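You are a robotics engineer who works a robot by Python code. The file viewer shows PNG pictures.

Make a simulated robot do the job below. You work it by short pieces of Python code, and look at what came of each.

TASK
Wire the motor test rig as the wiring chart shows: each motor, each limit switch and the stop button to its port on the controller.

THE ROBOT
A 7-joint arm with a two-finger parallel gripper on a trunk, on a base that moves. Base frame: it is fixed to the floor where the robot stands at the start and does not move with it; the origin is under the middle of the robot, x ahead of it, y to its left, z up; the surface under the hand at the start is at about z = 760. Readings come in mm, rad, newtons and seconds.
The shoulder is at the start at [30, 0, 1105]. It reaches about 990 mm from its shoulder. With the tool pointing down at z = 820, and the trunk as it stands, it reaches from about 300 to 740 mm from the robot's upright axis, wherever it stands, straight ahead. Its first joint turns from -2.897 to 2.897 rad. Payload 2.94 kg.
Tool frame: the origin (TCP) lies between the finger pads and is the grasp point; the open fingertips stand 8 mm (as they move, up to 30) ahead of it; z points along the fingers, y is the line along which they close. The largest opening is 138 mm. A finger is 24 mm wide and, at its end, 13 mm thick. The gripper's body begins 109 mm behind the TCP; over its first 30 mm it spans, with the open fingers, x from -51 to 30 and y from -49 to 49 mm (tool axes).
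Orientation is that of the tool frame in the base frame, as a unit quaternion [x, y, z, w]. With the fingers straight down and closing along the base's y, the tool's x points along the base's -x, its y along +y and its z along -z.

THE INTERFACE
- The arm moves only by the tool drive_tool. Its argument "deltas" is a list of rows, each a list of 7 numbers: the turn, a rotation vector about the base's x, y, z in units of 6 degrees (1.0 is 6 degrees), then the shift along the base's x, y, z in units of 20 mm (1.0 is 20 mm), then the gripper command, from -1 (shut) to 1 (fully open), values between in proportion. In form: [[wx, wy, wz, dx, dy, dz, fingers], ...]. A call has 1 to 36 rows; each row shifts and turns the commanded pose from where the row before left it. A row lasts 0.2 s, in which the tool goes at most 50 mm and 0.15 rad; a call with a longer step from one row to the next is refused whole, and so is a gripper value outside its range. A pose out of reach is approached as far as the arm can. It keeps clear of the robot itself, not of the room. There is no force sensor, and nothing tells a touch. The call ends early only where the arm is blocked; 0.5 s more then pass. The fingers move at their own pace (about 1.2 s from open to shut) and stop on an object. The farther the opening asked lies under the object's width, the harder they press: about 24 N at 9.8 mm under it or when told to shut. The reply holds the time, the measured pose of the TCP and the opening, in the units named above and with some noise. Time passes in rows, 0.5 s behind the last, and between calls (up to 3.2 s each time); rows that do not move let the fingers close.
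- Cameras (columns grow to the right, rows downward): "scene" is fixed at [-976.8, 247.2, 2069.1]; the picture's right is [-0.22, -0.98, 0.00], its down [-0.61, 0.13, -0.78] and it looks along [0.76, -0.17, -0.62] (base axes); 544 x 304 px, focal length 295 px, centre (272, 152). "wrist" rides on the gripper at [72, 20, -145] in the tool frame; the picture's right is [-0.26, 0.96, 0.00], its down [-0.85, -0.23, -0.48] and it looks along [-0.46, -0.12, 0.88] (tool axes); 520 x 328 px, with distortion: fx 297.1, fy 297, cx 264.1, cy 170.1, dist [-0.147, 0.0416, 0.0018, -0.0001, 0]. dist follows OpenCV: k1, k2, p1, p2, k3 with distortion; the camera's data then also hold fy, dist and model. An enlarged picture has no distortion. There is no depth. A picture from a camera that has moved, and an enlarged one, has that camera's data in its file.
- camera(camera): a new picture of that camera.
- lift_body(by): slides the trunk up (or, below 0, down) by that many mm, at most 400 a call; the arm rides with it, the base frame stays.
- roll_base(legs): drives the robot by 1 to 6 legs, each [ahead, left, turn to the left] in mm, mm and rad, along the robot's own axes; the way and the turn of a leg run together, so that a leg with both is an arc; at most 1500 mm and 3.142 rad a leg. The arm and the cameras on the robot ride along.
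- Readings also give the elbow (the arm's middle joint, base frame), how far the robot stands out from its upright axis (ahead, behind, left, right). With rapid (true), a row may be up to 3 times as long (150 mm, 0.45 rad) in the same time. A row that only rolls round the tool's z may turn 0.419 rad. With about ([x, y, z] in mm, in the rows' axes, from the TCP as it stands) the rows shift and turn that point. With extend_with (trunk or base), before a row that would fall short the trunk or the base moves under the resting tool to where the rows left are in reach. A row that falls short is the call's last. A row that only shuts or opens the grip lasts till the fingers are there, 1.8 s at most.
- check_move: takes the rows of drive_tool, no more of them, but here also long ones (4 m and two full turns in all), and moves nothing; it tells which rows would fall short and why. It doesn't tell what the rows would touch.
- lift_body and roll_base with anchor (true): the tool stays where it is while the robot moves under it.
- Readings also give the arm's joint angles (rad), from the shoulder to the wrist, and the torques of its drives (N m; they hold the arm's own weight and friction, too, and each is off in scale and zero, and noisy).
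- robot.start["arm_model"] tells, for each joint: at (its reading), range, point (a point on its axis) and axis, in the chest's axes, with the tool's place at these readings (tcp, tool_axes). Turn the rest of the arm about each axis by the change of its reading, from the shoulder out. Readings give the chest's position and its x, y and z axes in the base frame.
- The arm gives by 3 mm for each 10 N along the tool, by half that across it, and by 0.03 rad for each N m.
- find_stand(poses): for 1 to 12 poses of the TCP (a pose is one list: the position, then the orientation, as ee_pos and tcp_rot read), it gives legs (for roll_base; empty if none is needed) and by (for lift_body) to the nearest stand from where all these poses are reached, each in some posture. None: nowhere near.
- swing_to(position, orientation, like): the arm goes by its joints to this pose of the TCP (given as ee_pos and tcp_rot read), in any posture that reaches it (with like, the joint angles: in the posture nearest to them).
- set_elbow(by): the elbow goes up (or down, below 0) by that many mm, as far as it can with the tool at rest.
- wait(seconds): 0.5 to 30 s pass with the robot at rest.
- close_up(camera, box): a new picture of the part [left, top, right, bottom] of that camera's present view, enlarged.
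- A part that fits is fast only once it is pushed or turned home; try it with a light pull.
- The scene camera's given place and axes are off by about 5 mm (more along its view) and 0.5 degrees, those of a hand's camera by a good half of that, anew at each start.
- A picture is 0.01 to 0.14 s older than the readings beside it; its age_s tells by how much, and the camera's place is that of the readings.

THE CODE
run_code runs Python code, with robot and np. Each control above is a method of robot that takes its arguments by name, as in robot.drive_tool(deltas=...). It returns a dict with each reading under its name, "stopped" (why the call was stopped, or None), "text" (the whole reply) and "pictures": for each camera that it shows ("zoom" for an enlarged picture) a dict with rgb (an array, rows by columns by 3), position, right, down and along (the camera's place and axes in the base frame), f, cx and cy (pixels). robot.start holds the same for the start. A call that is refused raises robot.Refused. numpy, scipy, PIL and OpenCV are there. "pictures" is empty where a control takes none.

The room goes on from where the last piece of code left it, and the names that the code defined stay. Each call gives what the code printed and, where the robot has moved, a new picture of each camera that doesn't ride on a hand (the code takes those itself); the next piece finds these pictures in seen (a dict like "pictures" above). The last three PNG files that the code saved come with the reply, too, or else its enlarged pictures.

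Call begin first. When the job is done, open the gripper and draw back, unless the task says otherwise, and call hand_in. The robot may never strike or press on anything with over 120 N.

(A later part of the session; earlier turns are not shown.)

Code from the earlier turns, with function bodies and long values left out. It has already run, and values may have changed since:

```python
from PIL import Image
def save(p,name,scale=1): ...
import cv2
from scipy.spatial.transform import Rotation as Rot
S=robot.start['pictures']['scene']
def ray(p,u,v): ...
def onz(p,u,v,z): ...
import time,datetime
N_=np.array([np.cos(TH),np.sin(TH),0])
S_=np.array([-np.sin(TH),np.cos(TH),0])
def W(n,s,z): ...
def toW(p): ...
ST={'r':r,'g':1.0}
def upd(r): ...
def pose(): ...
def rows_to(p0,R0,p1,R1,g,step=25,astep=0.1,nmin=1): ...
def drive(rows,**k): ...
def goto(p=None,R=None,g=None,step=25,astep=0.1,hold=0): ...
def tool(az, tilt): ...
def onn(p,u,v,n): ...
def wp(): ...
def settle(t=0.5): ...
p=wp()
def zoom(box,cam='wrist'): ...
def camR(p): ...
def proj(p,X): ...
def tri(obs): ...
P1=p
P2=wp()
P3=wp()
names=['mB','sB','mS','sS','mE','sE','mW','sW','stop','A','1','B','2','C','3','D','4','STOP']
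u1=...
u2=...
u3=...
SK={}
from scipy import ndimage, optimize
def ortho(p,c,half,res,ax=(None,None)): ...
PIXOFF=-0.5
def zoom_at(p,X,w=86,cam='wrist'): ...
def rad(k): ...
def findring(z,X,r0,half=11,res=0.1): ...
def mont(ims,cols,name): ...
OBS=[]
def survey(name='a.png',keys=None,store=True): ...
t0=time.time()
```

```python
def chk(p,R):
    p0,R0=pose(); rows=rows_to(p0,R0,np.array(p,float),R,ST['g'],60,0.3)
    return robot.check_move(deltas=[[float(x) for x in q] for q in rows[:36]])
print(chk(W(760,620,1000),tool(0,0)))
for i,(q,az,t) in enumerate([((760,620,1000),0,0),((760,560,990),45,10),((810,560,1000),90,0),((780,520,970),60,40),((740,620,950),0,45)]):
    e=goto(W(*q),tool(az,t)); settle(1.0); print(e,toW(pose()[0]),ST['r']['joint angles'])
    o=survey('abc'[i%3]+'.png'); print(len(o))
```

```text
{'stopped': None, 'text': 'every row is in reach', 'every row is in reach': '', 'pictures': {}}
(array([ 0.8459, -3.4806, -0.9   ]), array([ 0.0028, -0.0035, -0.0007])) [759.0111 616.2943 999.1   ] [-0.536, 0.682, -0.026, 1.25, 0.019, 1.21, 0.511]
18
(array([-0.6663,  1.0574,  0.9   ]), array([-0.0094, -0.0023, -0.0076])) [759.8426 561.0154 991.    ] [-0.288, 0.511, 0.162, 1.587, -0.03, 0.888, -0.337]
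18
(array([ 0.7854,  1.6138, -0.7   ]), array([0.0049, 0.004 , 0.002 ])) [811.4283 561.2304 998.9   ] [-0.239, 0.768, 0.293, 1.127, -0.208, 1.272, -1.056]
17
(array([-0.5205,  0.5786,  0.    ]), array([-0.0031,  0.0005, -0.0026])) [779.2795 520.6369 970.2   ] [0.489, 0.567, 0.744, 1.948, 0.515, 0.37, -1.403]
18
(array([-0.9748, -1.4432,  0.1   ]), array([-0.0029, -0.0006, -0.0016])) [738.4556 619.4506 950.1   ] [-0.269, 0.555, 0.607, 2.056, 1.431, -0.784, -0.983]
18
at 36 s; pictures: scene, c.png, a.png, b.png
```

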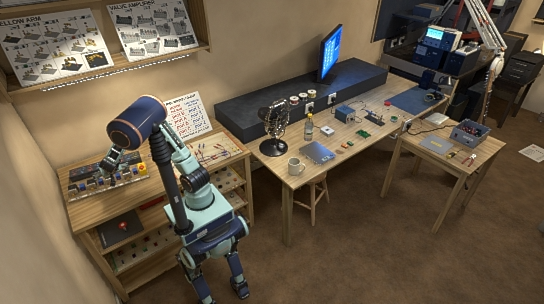

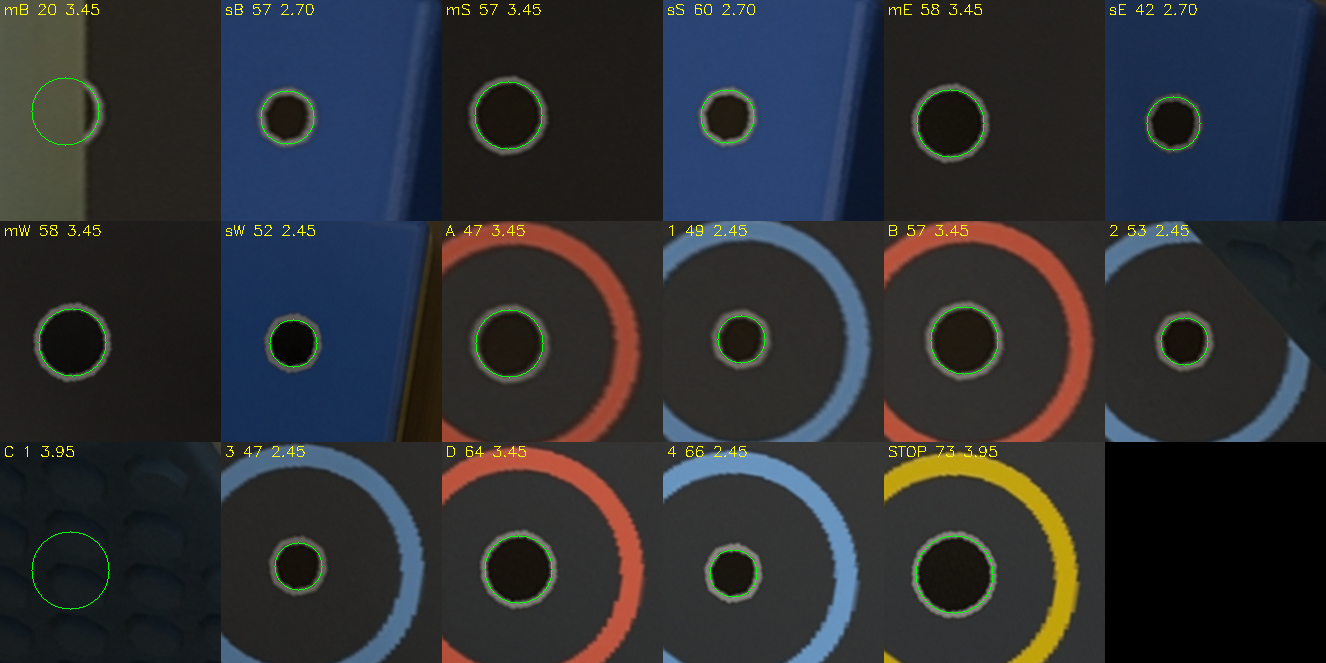

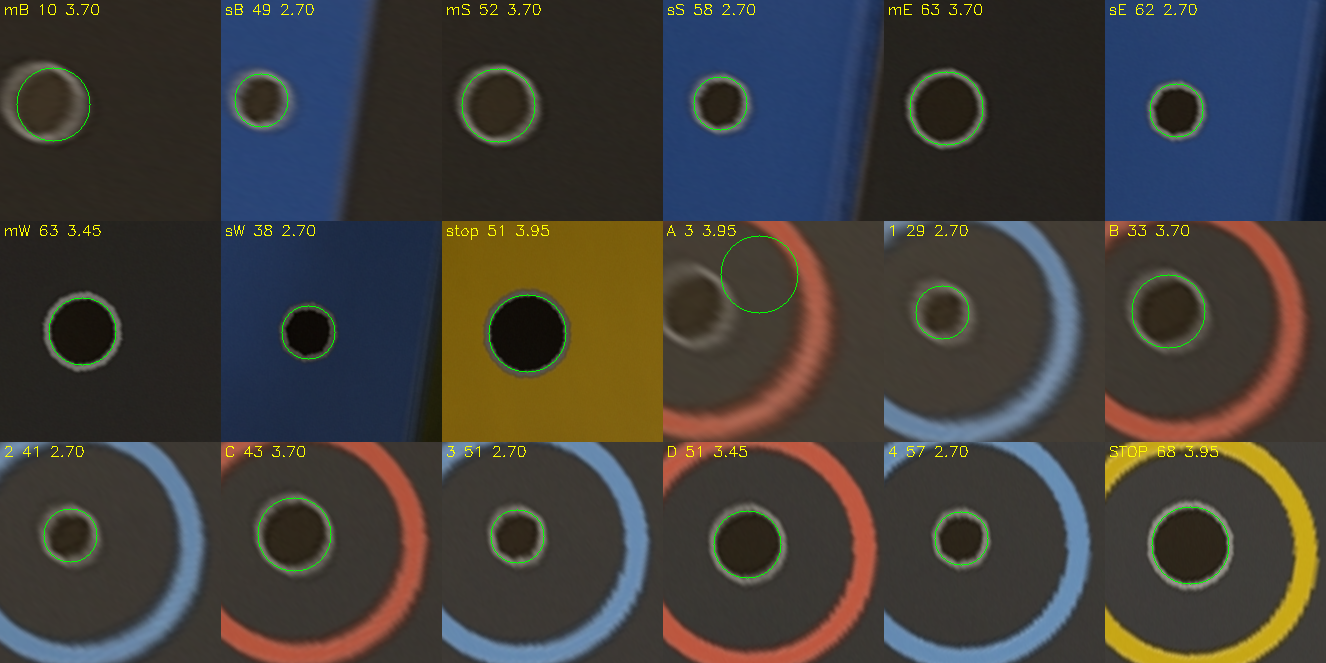

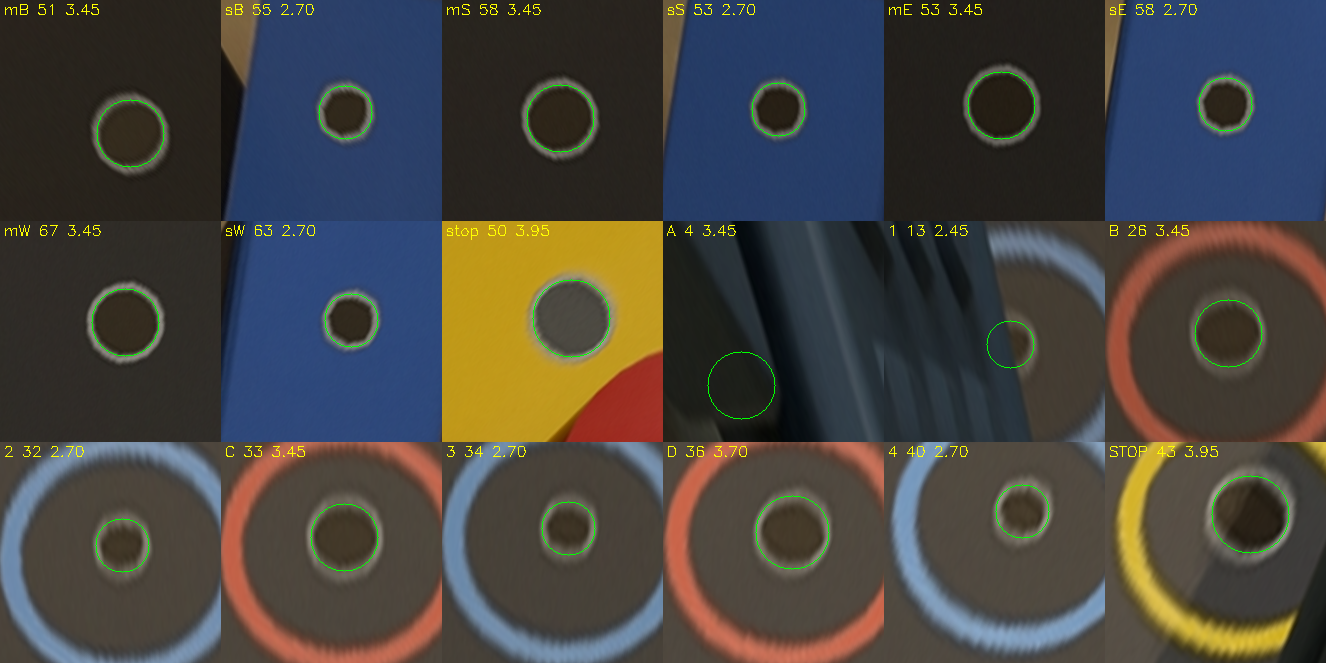

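```python
e=goto(W(740,620,1020),tool(0,0)); print(e,ST['r']['joint angles'])
for i,(q,az,t) in enumerate([((760,660,990),-45,5),((790,660,990),-90,0),((820,620,990),-125,0),((790,600,960),-20,25)]):
    c=chk(W(*q),tool(az,t)); print(c['text'])
    if c['text']!='every row is in reach': continue
    e=goto(W(*q),tool(az,t)); settle(1.0); print(e,toW(pose()[0]),ST['r']['joint angles'])
    o=survey('abc'[i%3]+'.png'); print(len(o))
```

```text
(array([ 2.0252, -0.5432,  0.4   ]), array([0.0035, 0.0028, 0.0013])) [-0.002, 0.805, 0.951, 1.292, 2.503, -1.356, -2.211]
every row is in reach
(array([ 0.2208,  1.6608, -0.8   ]), array([-0.0118,  0.004 , -0.0054])) [760.7529 661.5918 989.    ] [-0.239, 0.869, 0.74, 1.141, 2.494, -1.347, -1.407]
16
every row is in reach
(array([-1.1482, -1.3453,  1.5   ]), array([-0.0044,  0.0005, -0.0025])) [788.403  659.0323 991.5   ] [-0.227, 0.953, 0.747, 0.967, 2.545, -1.41, -0.74]
12
every row is in reach
(array([ 1.008 , -0.1928, -1.2   ]), array([ 0.    ,  0.    , -0.0045])) [820.4456 619.0334 988.3   ] [-0.152, 0.988, 0.78, 0.923, 2.506, -1.428, -0.201]
10
every row is in reach
(array([-1.5605,  1.0926,  0.6   ]), array([-0.0007,  0.0027,  0.005 ])) [788.8136 601.6361 960.6   ] [-0.028, 0.812, 0.918, 1.574, 1.96, -1.114, -1.459]
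15
at 52 s; pictures: scene, b.png, c.png, a.png
```

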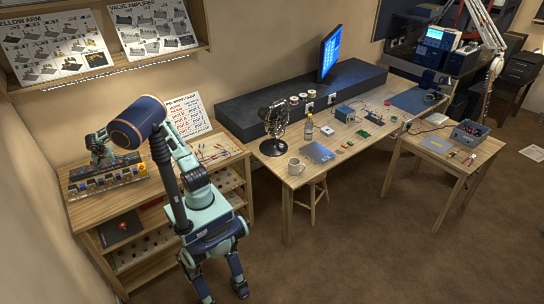

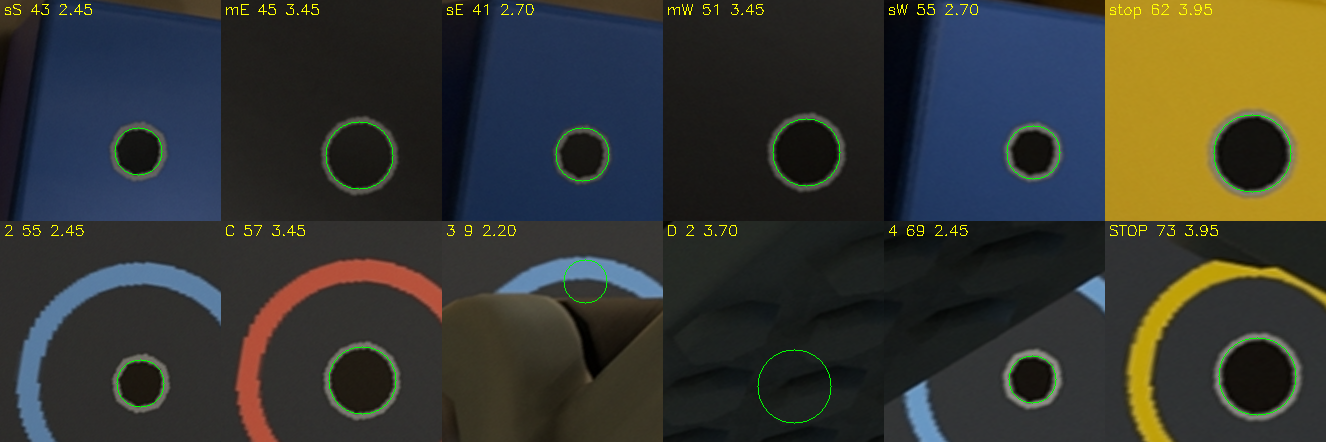

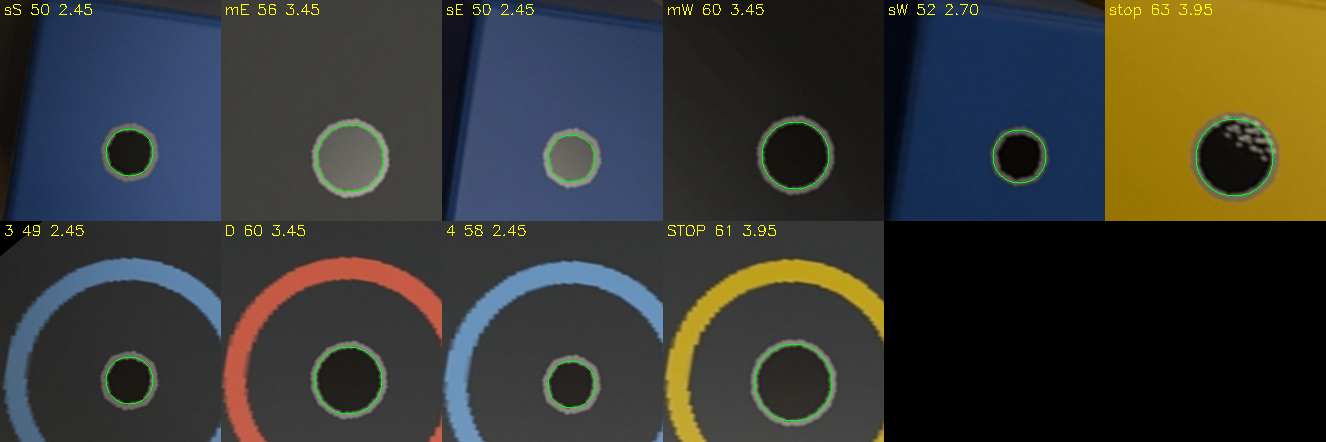

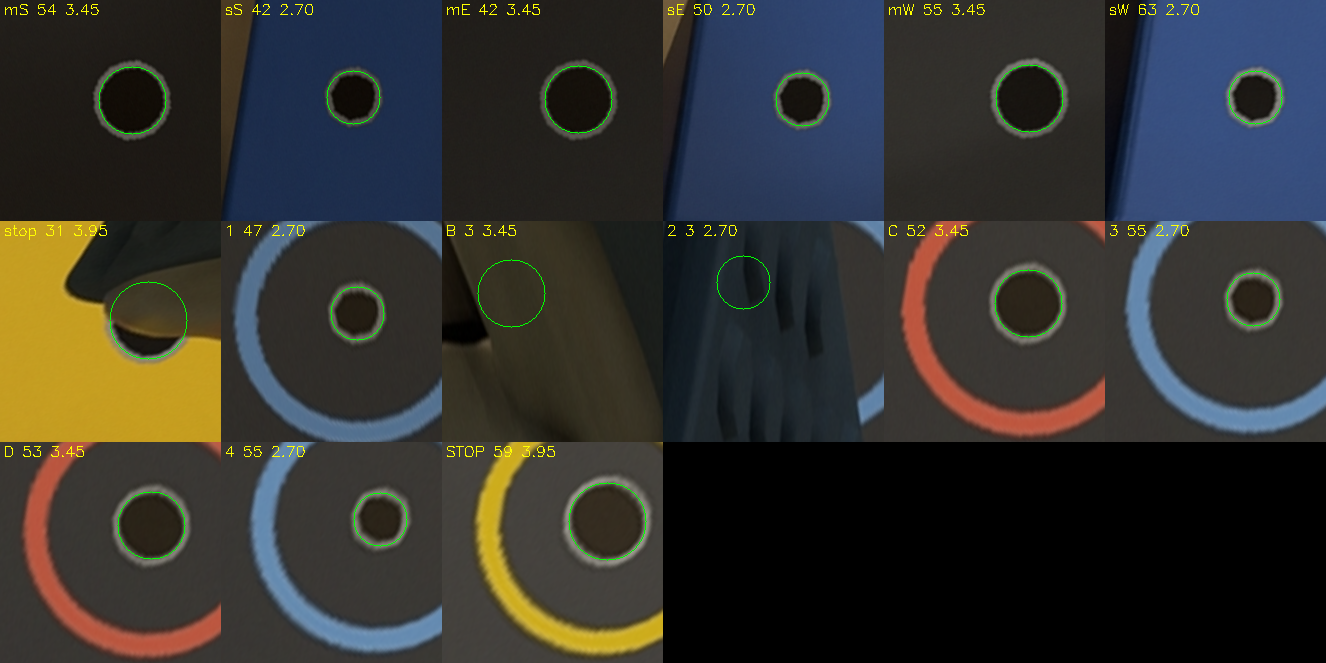

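```python
def fit(perview=False,sp=0.7,sr=0.002):
    nv=len(OBS)
    def unpack(x):
        return x[:3],x[3:6],x[6:6+54].reshape(18,3),x[60:].reshape(-1,6)
    def res(x,detail=False):
        dt,dr,P,V=unpack(x); out=[]; D=[]
        for vi,(o,Rc,ob,ps) in enumerate(OBS):
            o2=o+Rc@dt; R2=Rc@Rot.from_rotvec(dr).as_matrix()
            if perview:
                Rv=Rot.from_rotvec(V[vi,3:]).as_matrix(); wc=ps[0]-ps[1][:,2]*270
                o2=wc+Rv@(o2-wc)+V[vi,:3]; R2=Rv@R2
            d=[]
            for k,(xy,mx,Y) in ob.items():
                if mx<36: continue
                c=(P[names.index(k)]-o2)@R2; d.append((c[:2]/c[2]-xy)*c[2])
            d=np.array(d); D.append(d); out+=list(d.ravel()/0.1)
        if perview: out+=list((V/np.array([sp]*3+[sr]*3)).ravel())
        out+=list(dt/3)+list(dr/0.006)
        return D if detail else np.array(out)
    x0=np.concatenate([np.zeros(6),np.array([SK[k] for k in names]).ravel(),np.zeros(6*nv if perview else 0)])
    s=optimize.least_squares(res,x0,x_scale='jac')
    dt,dr,P,V=unpack(s.x)
    print('dt',dt,'dr',dr)
    for vi,d in enumerate(res(s.x,True)): print(vi,len(d),d.mean(0).round(2),d.std(0).round(2),V[vi].round(4) if perview else '')
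    return dt,dr,P
dt,dr,P=fit(); dt2,dr2,P2_=fit(True)
for k,a,b in zip(names,P,P2_): print(k,toW(a).round(2),toW(b).round(2))
```

```text
dt [-0.0415 -1.1167 -7.9206] dr [ 0.0044 -0.0006 -0.0023]
0 17 [-0.4   0.25] [0.29 0.19] 
1 14 [0.22 1.17] [0.27 0.21] 
2 17 [-0.44  0.45] [0.27 0.25] 
3 15 [ 0.65 -1.22] [0.3  0.29] 
4 14 [-0.33  0.15] [0.18 0.11] 
5 11 [0.95 0.58] [0.44 0.21] 
6 13 [-0.08 -0.5 ] [0.16 0.09] 
7 10 [-0.18 -0.74] [0.16 0.15] 
8 10 [-0.58  0.71] [0.17 0.12] 
9 12 [ 0.36 -0.97] [0.16 0.12] 
dt [ 0.4405 -0.8201 -5.2072] dr [ 0.0056 -0.0019 -0.001 ]
0 17 [-0. -0.] [0.03 0.03] [ 0.185  -0.7487 -0.5503  0.0001 -0.001   0.0001]
1 14 [0. 0.] [0.02 0.03] [ 1.3938  0.3947 -0.1575  0.0004 -0.0009  0.0003]
2 17 [0. 0.] [0.03 0.03] [ 0.0191  0.1931  0.822  -0.0007 -0.0009 -0.0011]
3 15 [ 0. -0.] [0.02 0.03] [-0.4603 -0.9701 -0.3243 -0.0009 -0.0003  0.001 ]
4 14 [0. 0.] [0.03 0.03] [-0.0034  0.1808  0.111  -0.0007 -0.0001 -0.0011]
5 11 [-0.  0.] [0.03 0.02] [-0.3943 -0.3546  0.5345  0.002  -0.0004  0.0009]
6 13 [-0. -0.] [0.03 0.03] [-0.0894  0.0256 -0.3302  0.0003 -0.0002  0.0005]
7 10 [ 0. -0.] [0.04 0.03] [0.1064 0.355  0.5909 0.0021 0.0007 0.0001]
8 10 [-0. -0.] [0.03 0.03] [-0.3457  0.4599 -0.047  -0.0011  0.0005 -0.0011]
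9 12 [ 0. -0.] [0.02 0.03] [-0.4111  0.4643 -0.6491 -0.0004  0.0012  0.0013]
mB [850.67 835.64 879.43] [850.91 832.8  880.55]
sB [845.54 789.24 869.91] [845.52 787.21 870.41]
mS [835.5  739.54 880.04] [835.5  738.2  880.34]
sS [829.91 693.39 869.86] [830.04 692.56 870.38]
mE [819.86 643.82 879.9 ] [820.   643.54 880.3 ]
sE [814.4  597.66 869.93] [814.53 597.86 870.39]
mW [804.3  548.11 879.95] [804.48 548.82 880.29]
sW [798.85 501.97 869.99] [799.04 503.11 870.32]
stop [803.77 456.07 882.  ] [803.78 457.76 882.33]
A [994.68 803.95 878.12] [988.93 796.33 882.22]
1 [982.87 755.45 882.78] [981.83 753.79 882.45]
B [977.21 713.72 881.06] [975.02 711.44 882.35]
2 [968.79 669.86 882.49] [968.03 668.96 882.36]
C [961.52 626.86 882.86] [961.05 626.52 882.41]
3 [955.51 584.23 882.32] [954.12 584.11 882.39]
D [948.5  541.42 882.3 ] [947.16 541.73 882.34]
4 [941.57 498.28 882.27] [940.24 499.26 882.34]
STOP [934.51 455.57 882.32] [933.33 456.82 882.34]
at 52 s; pictures: none, as the robot has not moved
```

```python
DT,DR=dt2.copy(),dr2.copy()
SK={k:x for k,x in zip(names,P2_)}
def fix(p):
    q=dict(p); Rc=camR(p); R2=Rc@Rot.from_rotvec(DR).as_matrix()
    q['raw']=(p['position'].copy(),Rc)
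    q['position']=p['position']+Rc@DT; q['right'],q['down'],q['along']=R2.T
    return q
def quat(R): return [float(x) for x in Rot.from_matrix(R).as_quat()]
def swing(p,R,like=None):
    k=dict(position=[float(x) for x in p],orientation=quat(R))
    if like is not None: k['like']=[float(x) for x in like]
    return upd(robot.swing_to(**k))
goto(W(700,500,1080),tool(0,10))
r=swing(W(700,450,1080),tool(0,0),[-0.3,0.45,0,1.4,0,1.3,0.3]); print(r['text'])
FP={}
for g in (0.0,-0.6,-0.8,-1):
    goto(g=g); settle(1.0); FP[g]=(wp(),zoom([200,60,330,142]),zoom([170,60,380,192]),pose(),ST['r']['gripper_width']); print(g,ST['r']['gripper_width'])
mont([FP[g][0]['rgb'] for g in FP],2,'a.png')
mont([FP[g][2]['rgb'] for g in FP],2,'b.png')
```

```text
t: 58.7
ee_pos: [449.4, 700.2, 1079.8]
tcp_rot: [-0.214, 0.977, 0.001, -0.001]
gripper_width: 137.7
joint angles: [-0.265, 0.283, 0.009, 1.642, 0.0, 1.218, 0.276]
joint torques: [0.32, -14.68, 0.43, -8.66, -0.02, 0.06, 0.08]
elbow: [189.2, 483.1, 1440.7]
trunk travel left (down, up): [-325.0, 129.0]
robot x, y, heading: [61.4, 383.5, 0.431]
stands out: [537.0, 283.0, 297.0, 283.0]
chest position: [60.8, 380.5, 1103.9]
chest axes: [[0.9082, 0.4186, 0.0], [-0.4186, 0.9082, 0.0001], [0.0001, -0.0001, 1.0]]
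0.0 69.2
-0.6 27.4
-0.8 13.7
-1 0.1
at 66 s; pictures: scene, a.png, b.png
```

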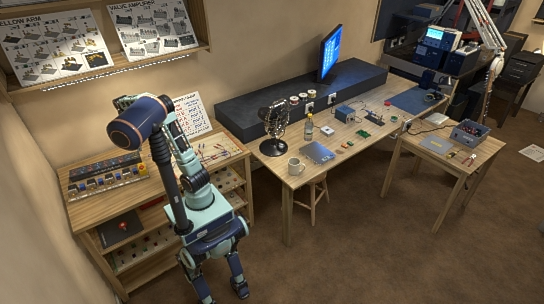

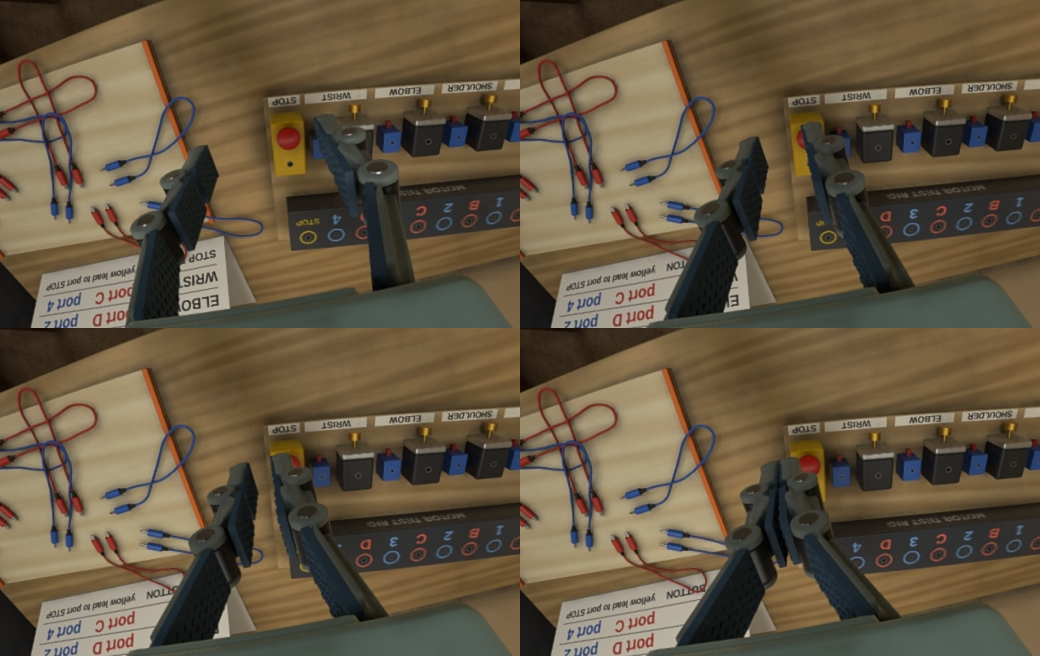

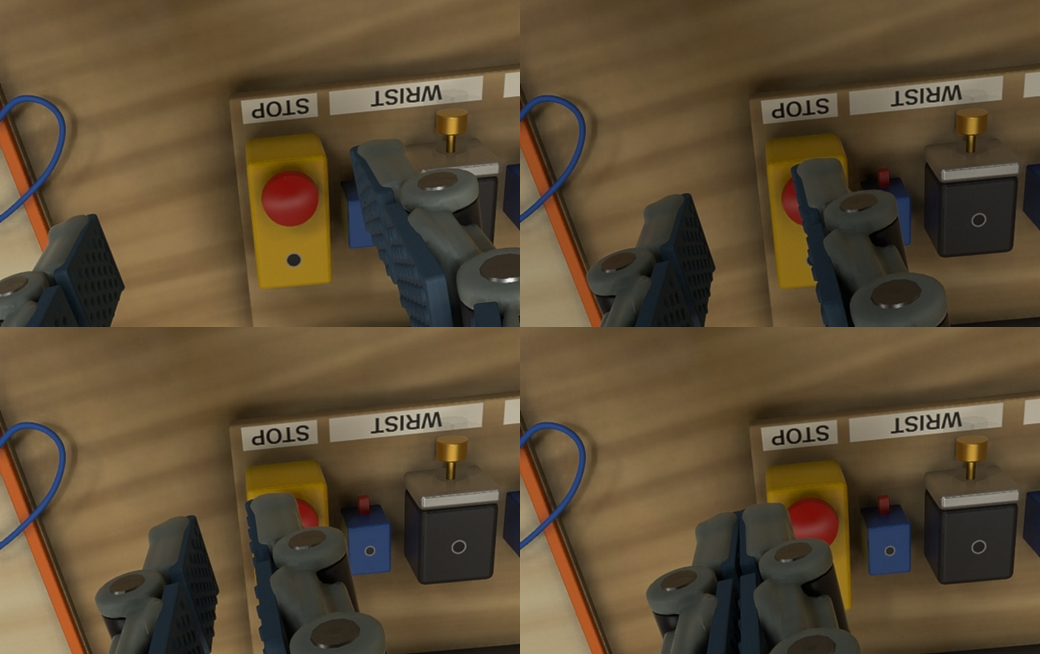

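```python
# nominal mount from readings
Ms=[ps[1].T@Rc for o,Rc,ob,ps in OBS]; MR=Rot.from_matrix(np.array(Ms)).mean().as_matrix()
MT=np.mean([ps[1].T@(o-ps[0]) for o,Rc,ob,ps in OBS],0); print(MR,MT)
def intool(p):
    q=dict(p); R2=MR@Rot.from_rotvec(DR).as_matrix(); q['position']=MT+MR@DT; q['right'],q['down'],q['along']=R2.T; return q
def toolpose(p):
    o,Rc=p['raw'] if 'raw' in p else (p['position'],camR(p)); R=Rc@MR.T; return o-R@MT,R
def grid(im,half,res,step=10,c=(0,0)):
    im=im.copy(); hx,hy=(half,half) if np.isscalar(half) else half
    for a in np.arange(np.ceil((c[0]-hx)/step)*step,c[0]+hx,step):
        i=int(round((a-c[0]+hx)/res)); im[::3,min(i,im.shape[1]-1)]=(255,255,255); cv2.putText(im,'%d'%a,(i+2,10),0,0.35,(255,255,0),1)
    for b in np.arange(np.ceil((c[1]-hy)/step)*step,c[1]+hy,step):
        j=int(round((b-c[1]+hy)/res)); im[min(j,im.shape[0]-1),::3]=(255,255,255); cv2.putText(im,'%d'%b,(2,j-2),0,0.35,(255,255,0),1)
    return im
EX,EY,EZ=np.eye(3)
def bright(im,gam=0.6): return (255*(im/255.)**gam).astype(np.uint8)
ims=[];ims2=[]
for g in (0.0,-0.6,-0.8,-1):
    q=intool(FP[g][2]); w=FP[g][4]
    ims.append(grid(bright(ortho(q,np.array([12,0,10.]),(45,35),0.15,(EY,EZ))),(45,35),0.15,10,(0,10)))
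    ims2.append(grid(bright(ortho(q,np.array([0,-w/2,10.]),(30,35),0.15,(EX,EZ))),(30,35),0.15,10,(0,10)))
mont(ims,2,'a.png'); mont(ims2[:3],3,'b.png')
```

```text
[[-0.2622 -0.8491 -0.4585]
 [ 0.965  -0.2302 -0.1256]
 [ 0.0011 -0.4754  0.8798]] [  71.9709   19.9242 -146.0606]
at 66 s; pictures: a.png, b.png
```

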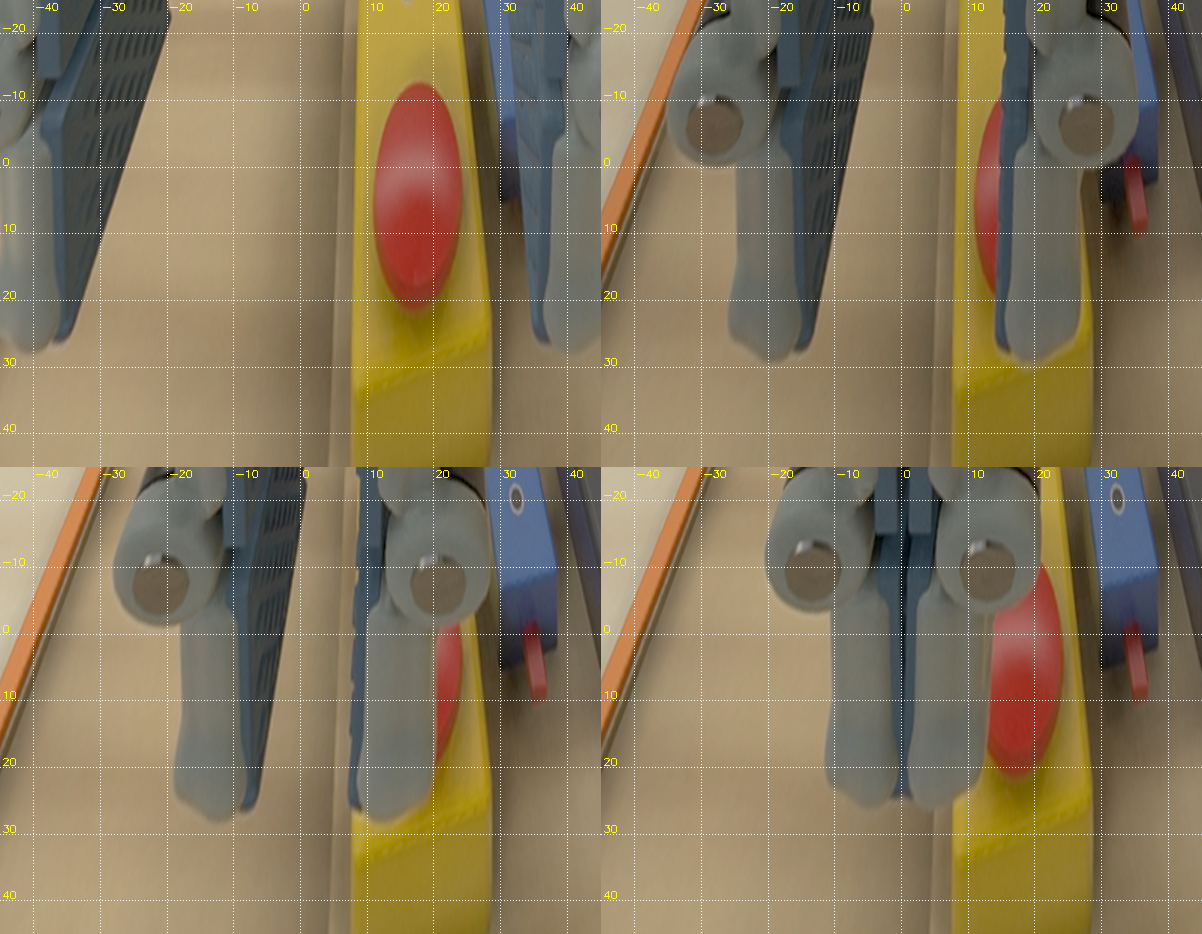

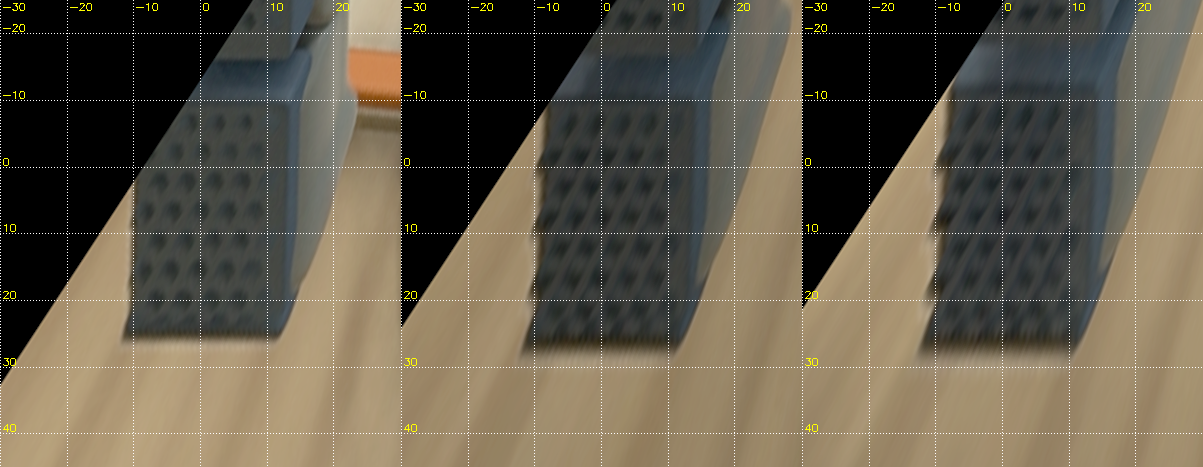

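```python
def wp():
    return fix(robot.camera(camera='wrist')['pictures']['wrist'])
def zoom(box,cam='wrist'):
    z=robot.close_up(camera=cam,box=[float(b) for b in box])['pictures']['zoom']
    return fix(z) if cam=='wrist' else z
def tiles(nx=3,ny=3):
    p=wp(); T=[p]; w=520/nx*1.1; h=w*328/520
    for j in range(ny):
        for i in range(nx):
            l=(520-w)*i/(nx-1); t=(300-h)*j/(ny-1)
            T.append(zoom([l,t,l+w,t+h]))
    return T
def orthoT(T,c,half,res,ax=(None,None)):
    e1=-S_ if ax[0] is None else ax[0]; e2=-N_ if ax[1] is None else ax[1]
    hx,hy=(half,half) if np.isscalar(half) else half
    a=np.arange(-hx,hx+1e-6,res); b=np.arange(-hy,hy+1e-6,res)
    A,B=np.meshgrid(a,b); X=(c+A[...,None]*e1+B[...,None]*e2).reshape(-1,3)
    out=np.zeros(A.shape+(3,),np.uint8)
    for p in T:
        cc=(X-p['position'])@camR(p)
        uv=proj(p,X).reshape(A.shape+(2,)).astype(np.float32)+PIXOFF; H,Wd=p['rgb'].shape[:2]
        m=(uv[...,0]>1)&(uv[...,0]<Wd-2)&(uv[...,1]>1)&(uv[...,1]<H-2)&(cc[:,2]>0.55*np.linalg.norm(cc,axis=1)).reshape(A.shape)
        im=cv2.remap(p['rgb'],uv[...,0],uv[...,1],cv2.INTER_CUBIC); out[m]=im[m]
    return out
def mapim(T,n,s,z,half,res,name=None,step=50,gam=0.8):
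    im=bright(orthoT(T,W(n,s,z),half,res),gam); hx,hy=(half,half) if np.isscalar(half) else half
    for a in np.arange(np.ceil((s-hx)/step)*step,s+hx,step):
        i=min(int(round((s+hx-a)/res)),im.shape[1]-1); im[::4,i]=(255,255,255); cv2.putText(im,'s%d'%a,(i+2,12),0,0.4,(0,255,0),1)
    for b in np.arange(np.ceil((n-hy)/step)*step,n+hy,step):
        j=min(int(round((n+hy-b)/res)),im.shape[0]-1); im[j,::4]=(255,255,255); cv2.putText(im,'n%d'%b,(2,j-2),0,0.4,(0,255,0),1)
    if name: Image.fromarray(im).save(name)
    return im
goto(W(690,130,1060),tool(0,-10),g=1); settle(); TA=tiles(); save(TA[0],'a.png',2)
goto(W(690,-20,1060),tool(0,-10),g=1); settle(); TB=tiles(); save(TB[0],'b.png',2)
mapim(TA,760,100,847,(320,220),0.5,'c.png')
```

```text
at 71 s; pictures: scene, a.png, b.png, c.png
```

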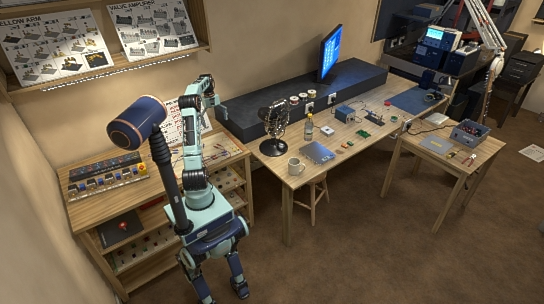

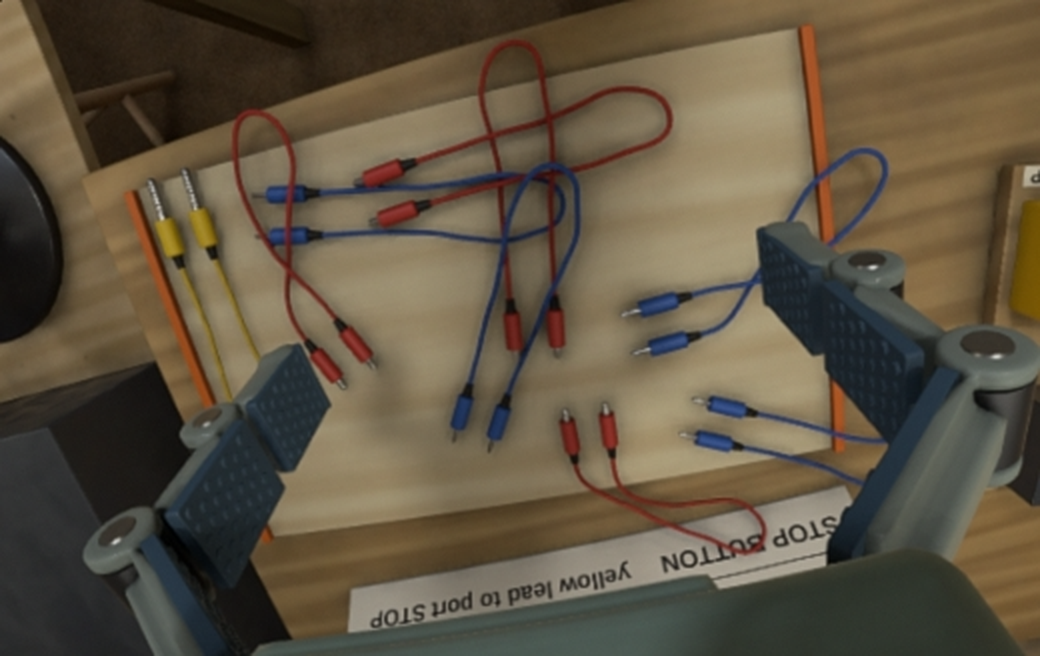

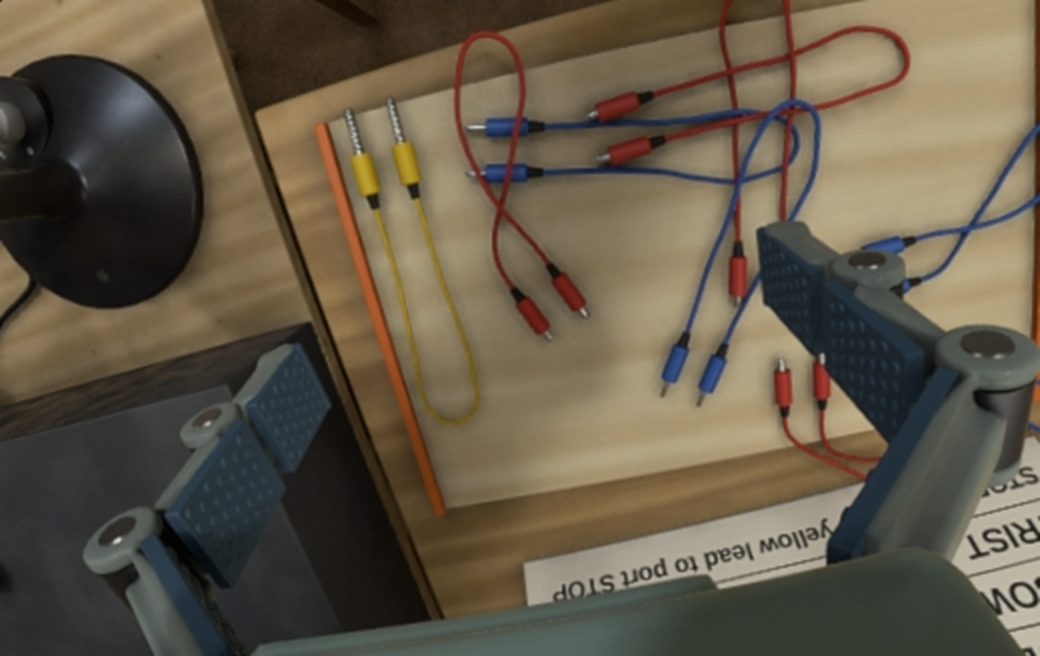

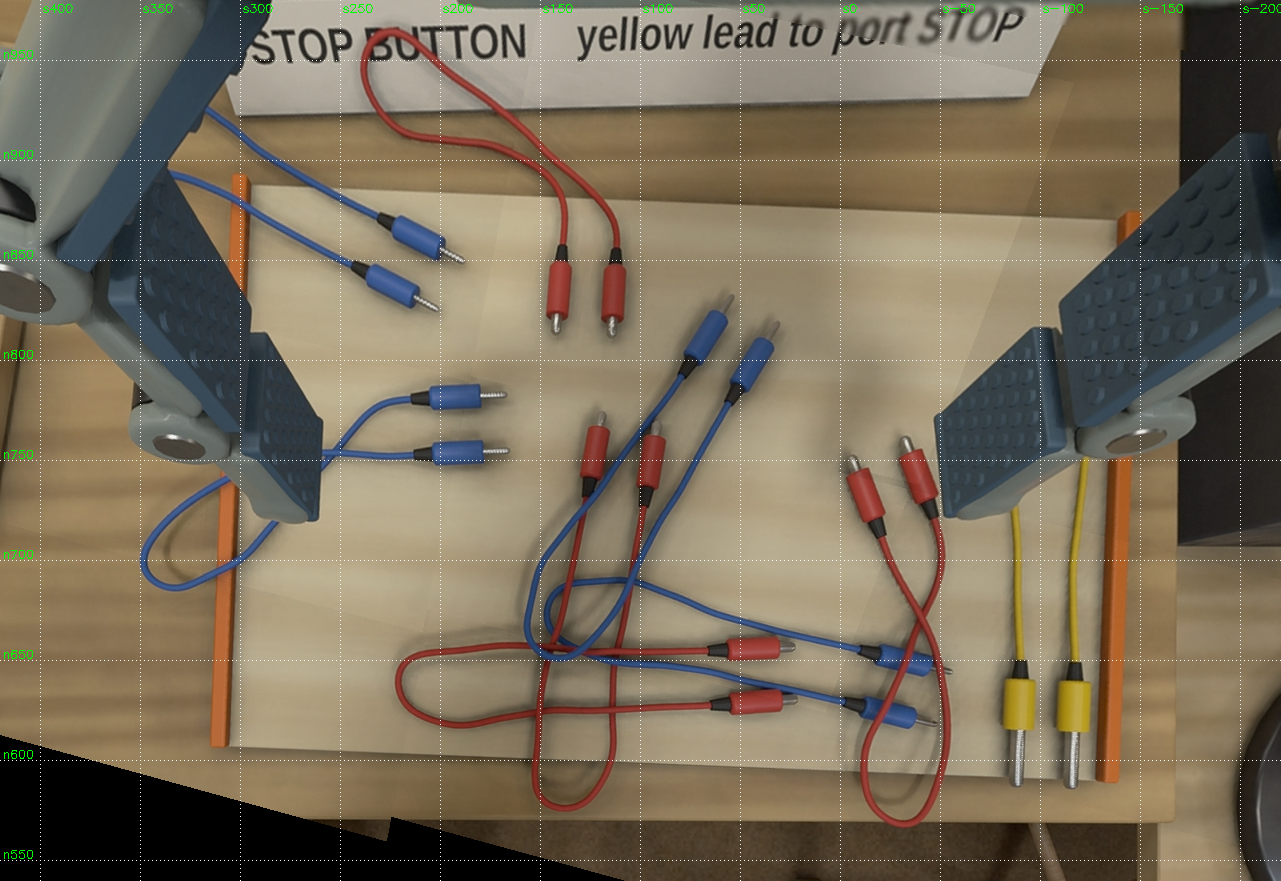

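```python
def depth(Ta,Tb,n,s,zr,half=15,z0=None):
    # point given on plane z0 in view a; slide along its ray
    o=Ta[0]['position']; X0=W(n,s,z0); out=[]
    for z in np.arange(*zr):
        X=o+(X0-o)*(z-o[2])/(X0[2]-o[2])
        a=orthoT(Ta,X,half,0.4).astype(float); b=orthoT(Tb,X,half,0.4).astype(float)
        a=a-ndimage.gaussian_filter(a,(6,6,0)); b=b-ndimage.gaussian_filter(b,(6,6,0))
        out.append(((a*b).sum()/np.sqrt((a*a).sum()*(b*b).sum()+1e-9),z,X))
    c,z,X=max(out,key=lambda t:t[0]); return round(c,2),toW(X).round(1)
for nm,n,s in [('redplug',655,45),('redplug',735,-12),('blueplug',812,65),('yellow',628,-90),('yellowpin',600,-90),('blackrelief',722,-45),('traycorner',590,-135),('tablecorner',570,-165),('cardcorner',932,-95),('redloop',575,-30),('tray edge',872,-40),('blueloop',655,140)]:
    print(nm,depth(TA,TB,n,s,(820,875,0.5),14,847))
# card from scene picture
for z in (832,): print('card bottom',toW(onz(S,157.5,150.7,z)),toW(onz(S,212.5,129.7,z)),'back',toW(onz(S,149,140,z)))
for n in (980,1000,1020): print('card top',onn(S,140,109.3,n),onn(S,197.5,91,n))
print('shelf',toW(onz(S,73,233,832)),toW(onz(S,57,170,832)))
mapim(TB,760,100,847,(320,220),0.5,'c.png');
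```

```text
redplug (np.float64(0.47), array([655.7,  40. , 829.5]))
redplug (np.float64(0.69), array([737.4, -16.2, 837.5]))
blueplug (np.float64(0.71), array([815.9,  63. , 838.5]))
yellow (np.float64(0.71), array([627.7, -95.5, 838.5]))
yellowpin (np.float64(0.78), array([599.1, -95.5, 838.5]))
blackrelief (np.float64(0.52), array([724.5, -51.1, 835.5]))
traycorner (np.float64(0.62), array([ 588.5, -143.5,  836. ]))
tablecorner (np.float64(0.31), array([ 565., -188.,  820.]))
cardcorner (np.float64(0.54), array([ 941.8, -103.3,  834.5]))
redloop (np.float64(0.67), array([575.8, -27.8, 851.5]))
tray edge (np.float64(0.65), array([888.8, -53.9, 820. ]))
blueloop (np.float64(0.37), array([655.3, 139.8, 839.5]))
card bottom [927.9884 306.28   832.    ] [ 928.1196 -109.6095  832.    ] back [1083.7785  310.2073  832.    ]
card top [ 980.      323.0951 1134.2261] [ 980.      -66.3138 1139.4205]
card top [1000.      319.5956 1123.6316] [1000.      -74.2263 1128.8849]
card top [1020.      316.0961 1113.0371] [1020.      -82.1388 1118.3493]
shelf [532.8927 882.4016 832.    ] [1115.6988  876.3673  832.    ]
at 71 s; pictures: c.png
```

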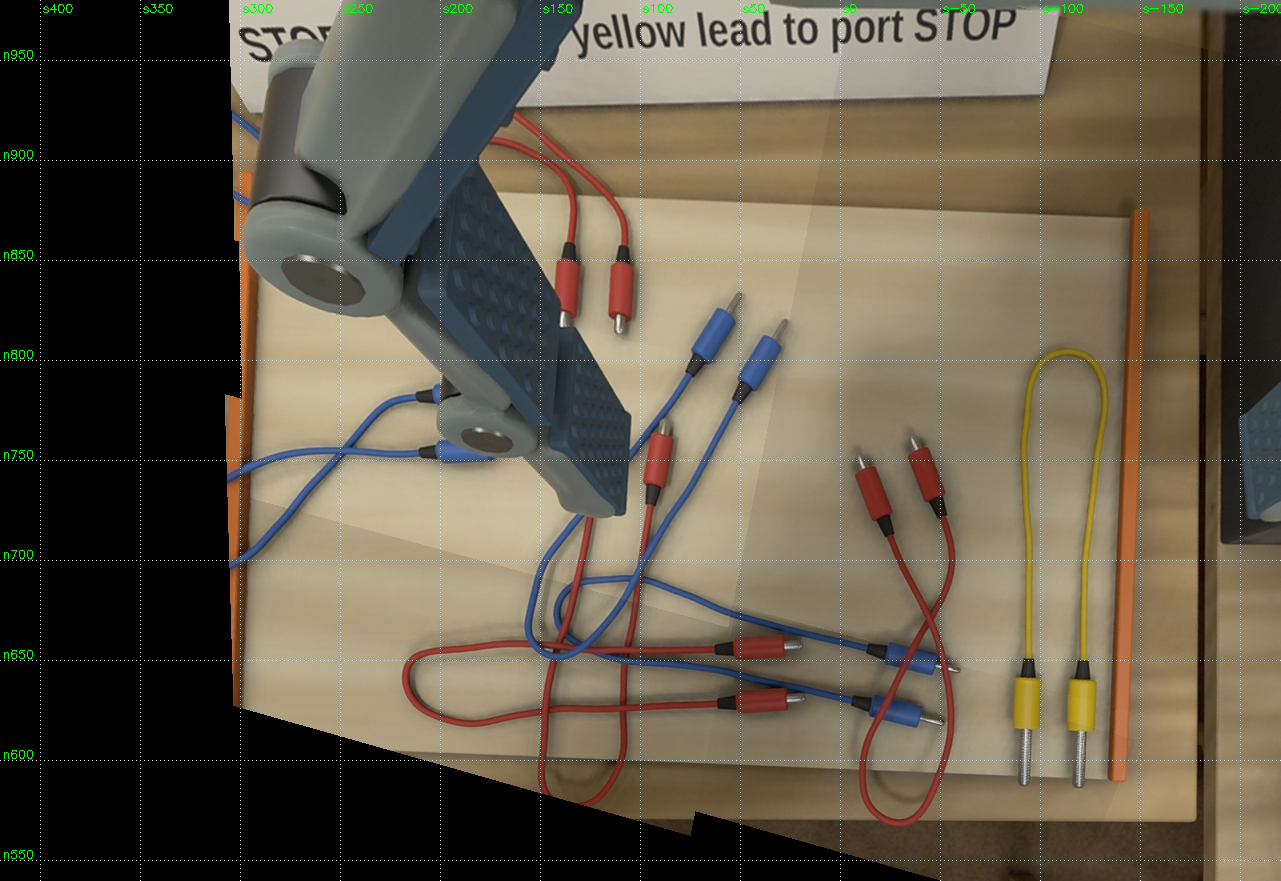

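```python
AM=robot.start['arm_model']; Q0=np.array(AM['at']); QR=np.array(AM['range']); AP=np.array(AM['point']); AA=np.array(AM['axis']); AA/=np.linalg.norm(AA,axis=1)[:,None]
def fk(q,full=False):
    R=np.eye(3); t=np.zeros(3); pts=[]; axs=[]
    for i in range(7):
        pts.append(R@AP[i]+t); axs.append(R@AA[i])
        Ri=Rot.from_rotvec(AA[i]*(q[i]-Q0[i])).as_matrix()
        t=t+R@(AP[i]-Ri@AP[i]); R=R@Ri
    p=R@np.array(AM['tcp'])+t; Rt=R@np.array(AM['tool_axes']).T
    return (p,Rt,np.array(pts),np.array(axs)) if full else (p,Rt)
def chest(r=None):
    r=r or ST['r']; return np.array(r['chest position']),np.array(r['chest axes']).T
def ik(p,R,q0,ch=None,pull=0.02):
    c,Rc=ch or chest(); pl=Rc.T@(p-c); Rl=Rc.T@R; q0=np.clip(np.array(q0,float),QR[:,0]+.02,QR[:,1]-.02)
    def f(q):
        a,b=fk(q); return np.r_[(a-pl)/100,Rot.from_matrix(b@Rl.T).as_rotvec()*2,pull*(q-q0)*np.array([1,.3,1.5,.3,.5,.3,.3])]
    s=optimize.least_squares(f,q0,bounds=(QR[:,0]+.01,QR[:,1]-.01))
    return s.x,float(np.linalg.norm(s.fun[:6])*100)
c,Rc=chest(); a,b=fk(ST['r']['joint angles']); print(c+Rc@a,pose()[0])
def step(d,hold=0,w=(0,0,0)):
    return drive([list(np.array(w)/np.radians(6))+list(np.array(d)/20)+[ST['g']]]+[[0]*6+[ST['g']]]*hold)
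p00=pose()[0]
for i in range(3):
    r=step([0,0,0]); print('zero',pose()[0]-p00,r['joint torques'])
for i in range(6):
    r=step([0,0,-0.5]); print('down',pose()[0]-p00,r['joint torques'])
for i in range(4):
    r=step([0.5,0,0]); print('x',pose()[0]-p00,r['joint torques'])
for i in range(4):
    r=step([-0.5,0.5,0]); print('-x y',pose()[0]-p00,r['joint torques'])
```

```text
[ 636.7301  264.8366 1058.6349] [ 636.8  266.1 1058.8]
zero [0. 0. 0.] [0.62, -21.23, -0.73, -8.35, -0.16, 0.23, 0.07]
zero [0. 0. 0.] [0.74, -20.94, -0.63, -8.59, -0.21, 0.24, 0.03]
zero [0. 0. 0.] [0.5, -20.99, -0.69, -8.5, -0.17, 0.23, 0.03]
down [0. 0. 0.] [0.59, -20.78, -0.83, -8.4, -0.17, 0.23, 0.02]
down [0. 0. 0.] [0.55, -20.83, -0.99, -8.41, -0.16, 0.24, 0.05]
down [0. 0. 0.] [0.68, -20.72, -0.65, -8.37, -0.16, 0.2, 0.02]
down [0. 0. 0.] [0.74, -20.88, -0.66, -8.54, -0.17, 0.22, 0.06]
down [-1.6  2.6 -0.7] [0.44, -20.46, -0.58, -8.56, -0.2, 0.23, 0.06]
down [-1.7  2.6 -0.8] [0.75, -20.64, -0.72, -8.72, -0.15, 0.28, 0.03]
x [-1.7  2.5 -0.8] [0.74, -20.69, -0.7, -8.47, -0.17, 0.22, 0.04]
x [ 1.   1.3 -1.1] [1.05, -20.79, -0.82, -8.68, -0.18, 0.26, 0.02]
x [ 0.8  1.3 -1.1] [0.52, -21.16, -0.75, -8.14, -0.19, 0.16, 0.03]
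x [ 0.9  1.1 -2.6] [0.92, -20.85, -0.68, -8.7, -0.17, 0.27, 0.03]
-x y [ 1.6  2.3 -1.4] [1.09, -20.51, -0.58, -8.79, -0.15, 0.34, -0.01]
-x y [ 0.9  0.6 -0.3] [0.35, -20.97, -0.8, -8.31, -0.22, 0.15, 0.07]
-x y [ 0.9  2.2 -2.3] [0.53, -20.46, -0.86, -8.15, -0.18, 0.18, 0.04]
-x y [-1.   4.1 -1.6] [0.45, -20.88, -0.68, -8.32, -0.17, 0.22, 0.05]
at 78 s; pictures: scene
```

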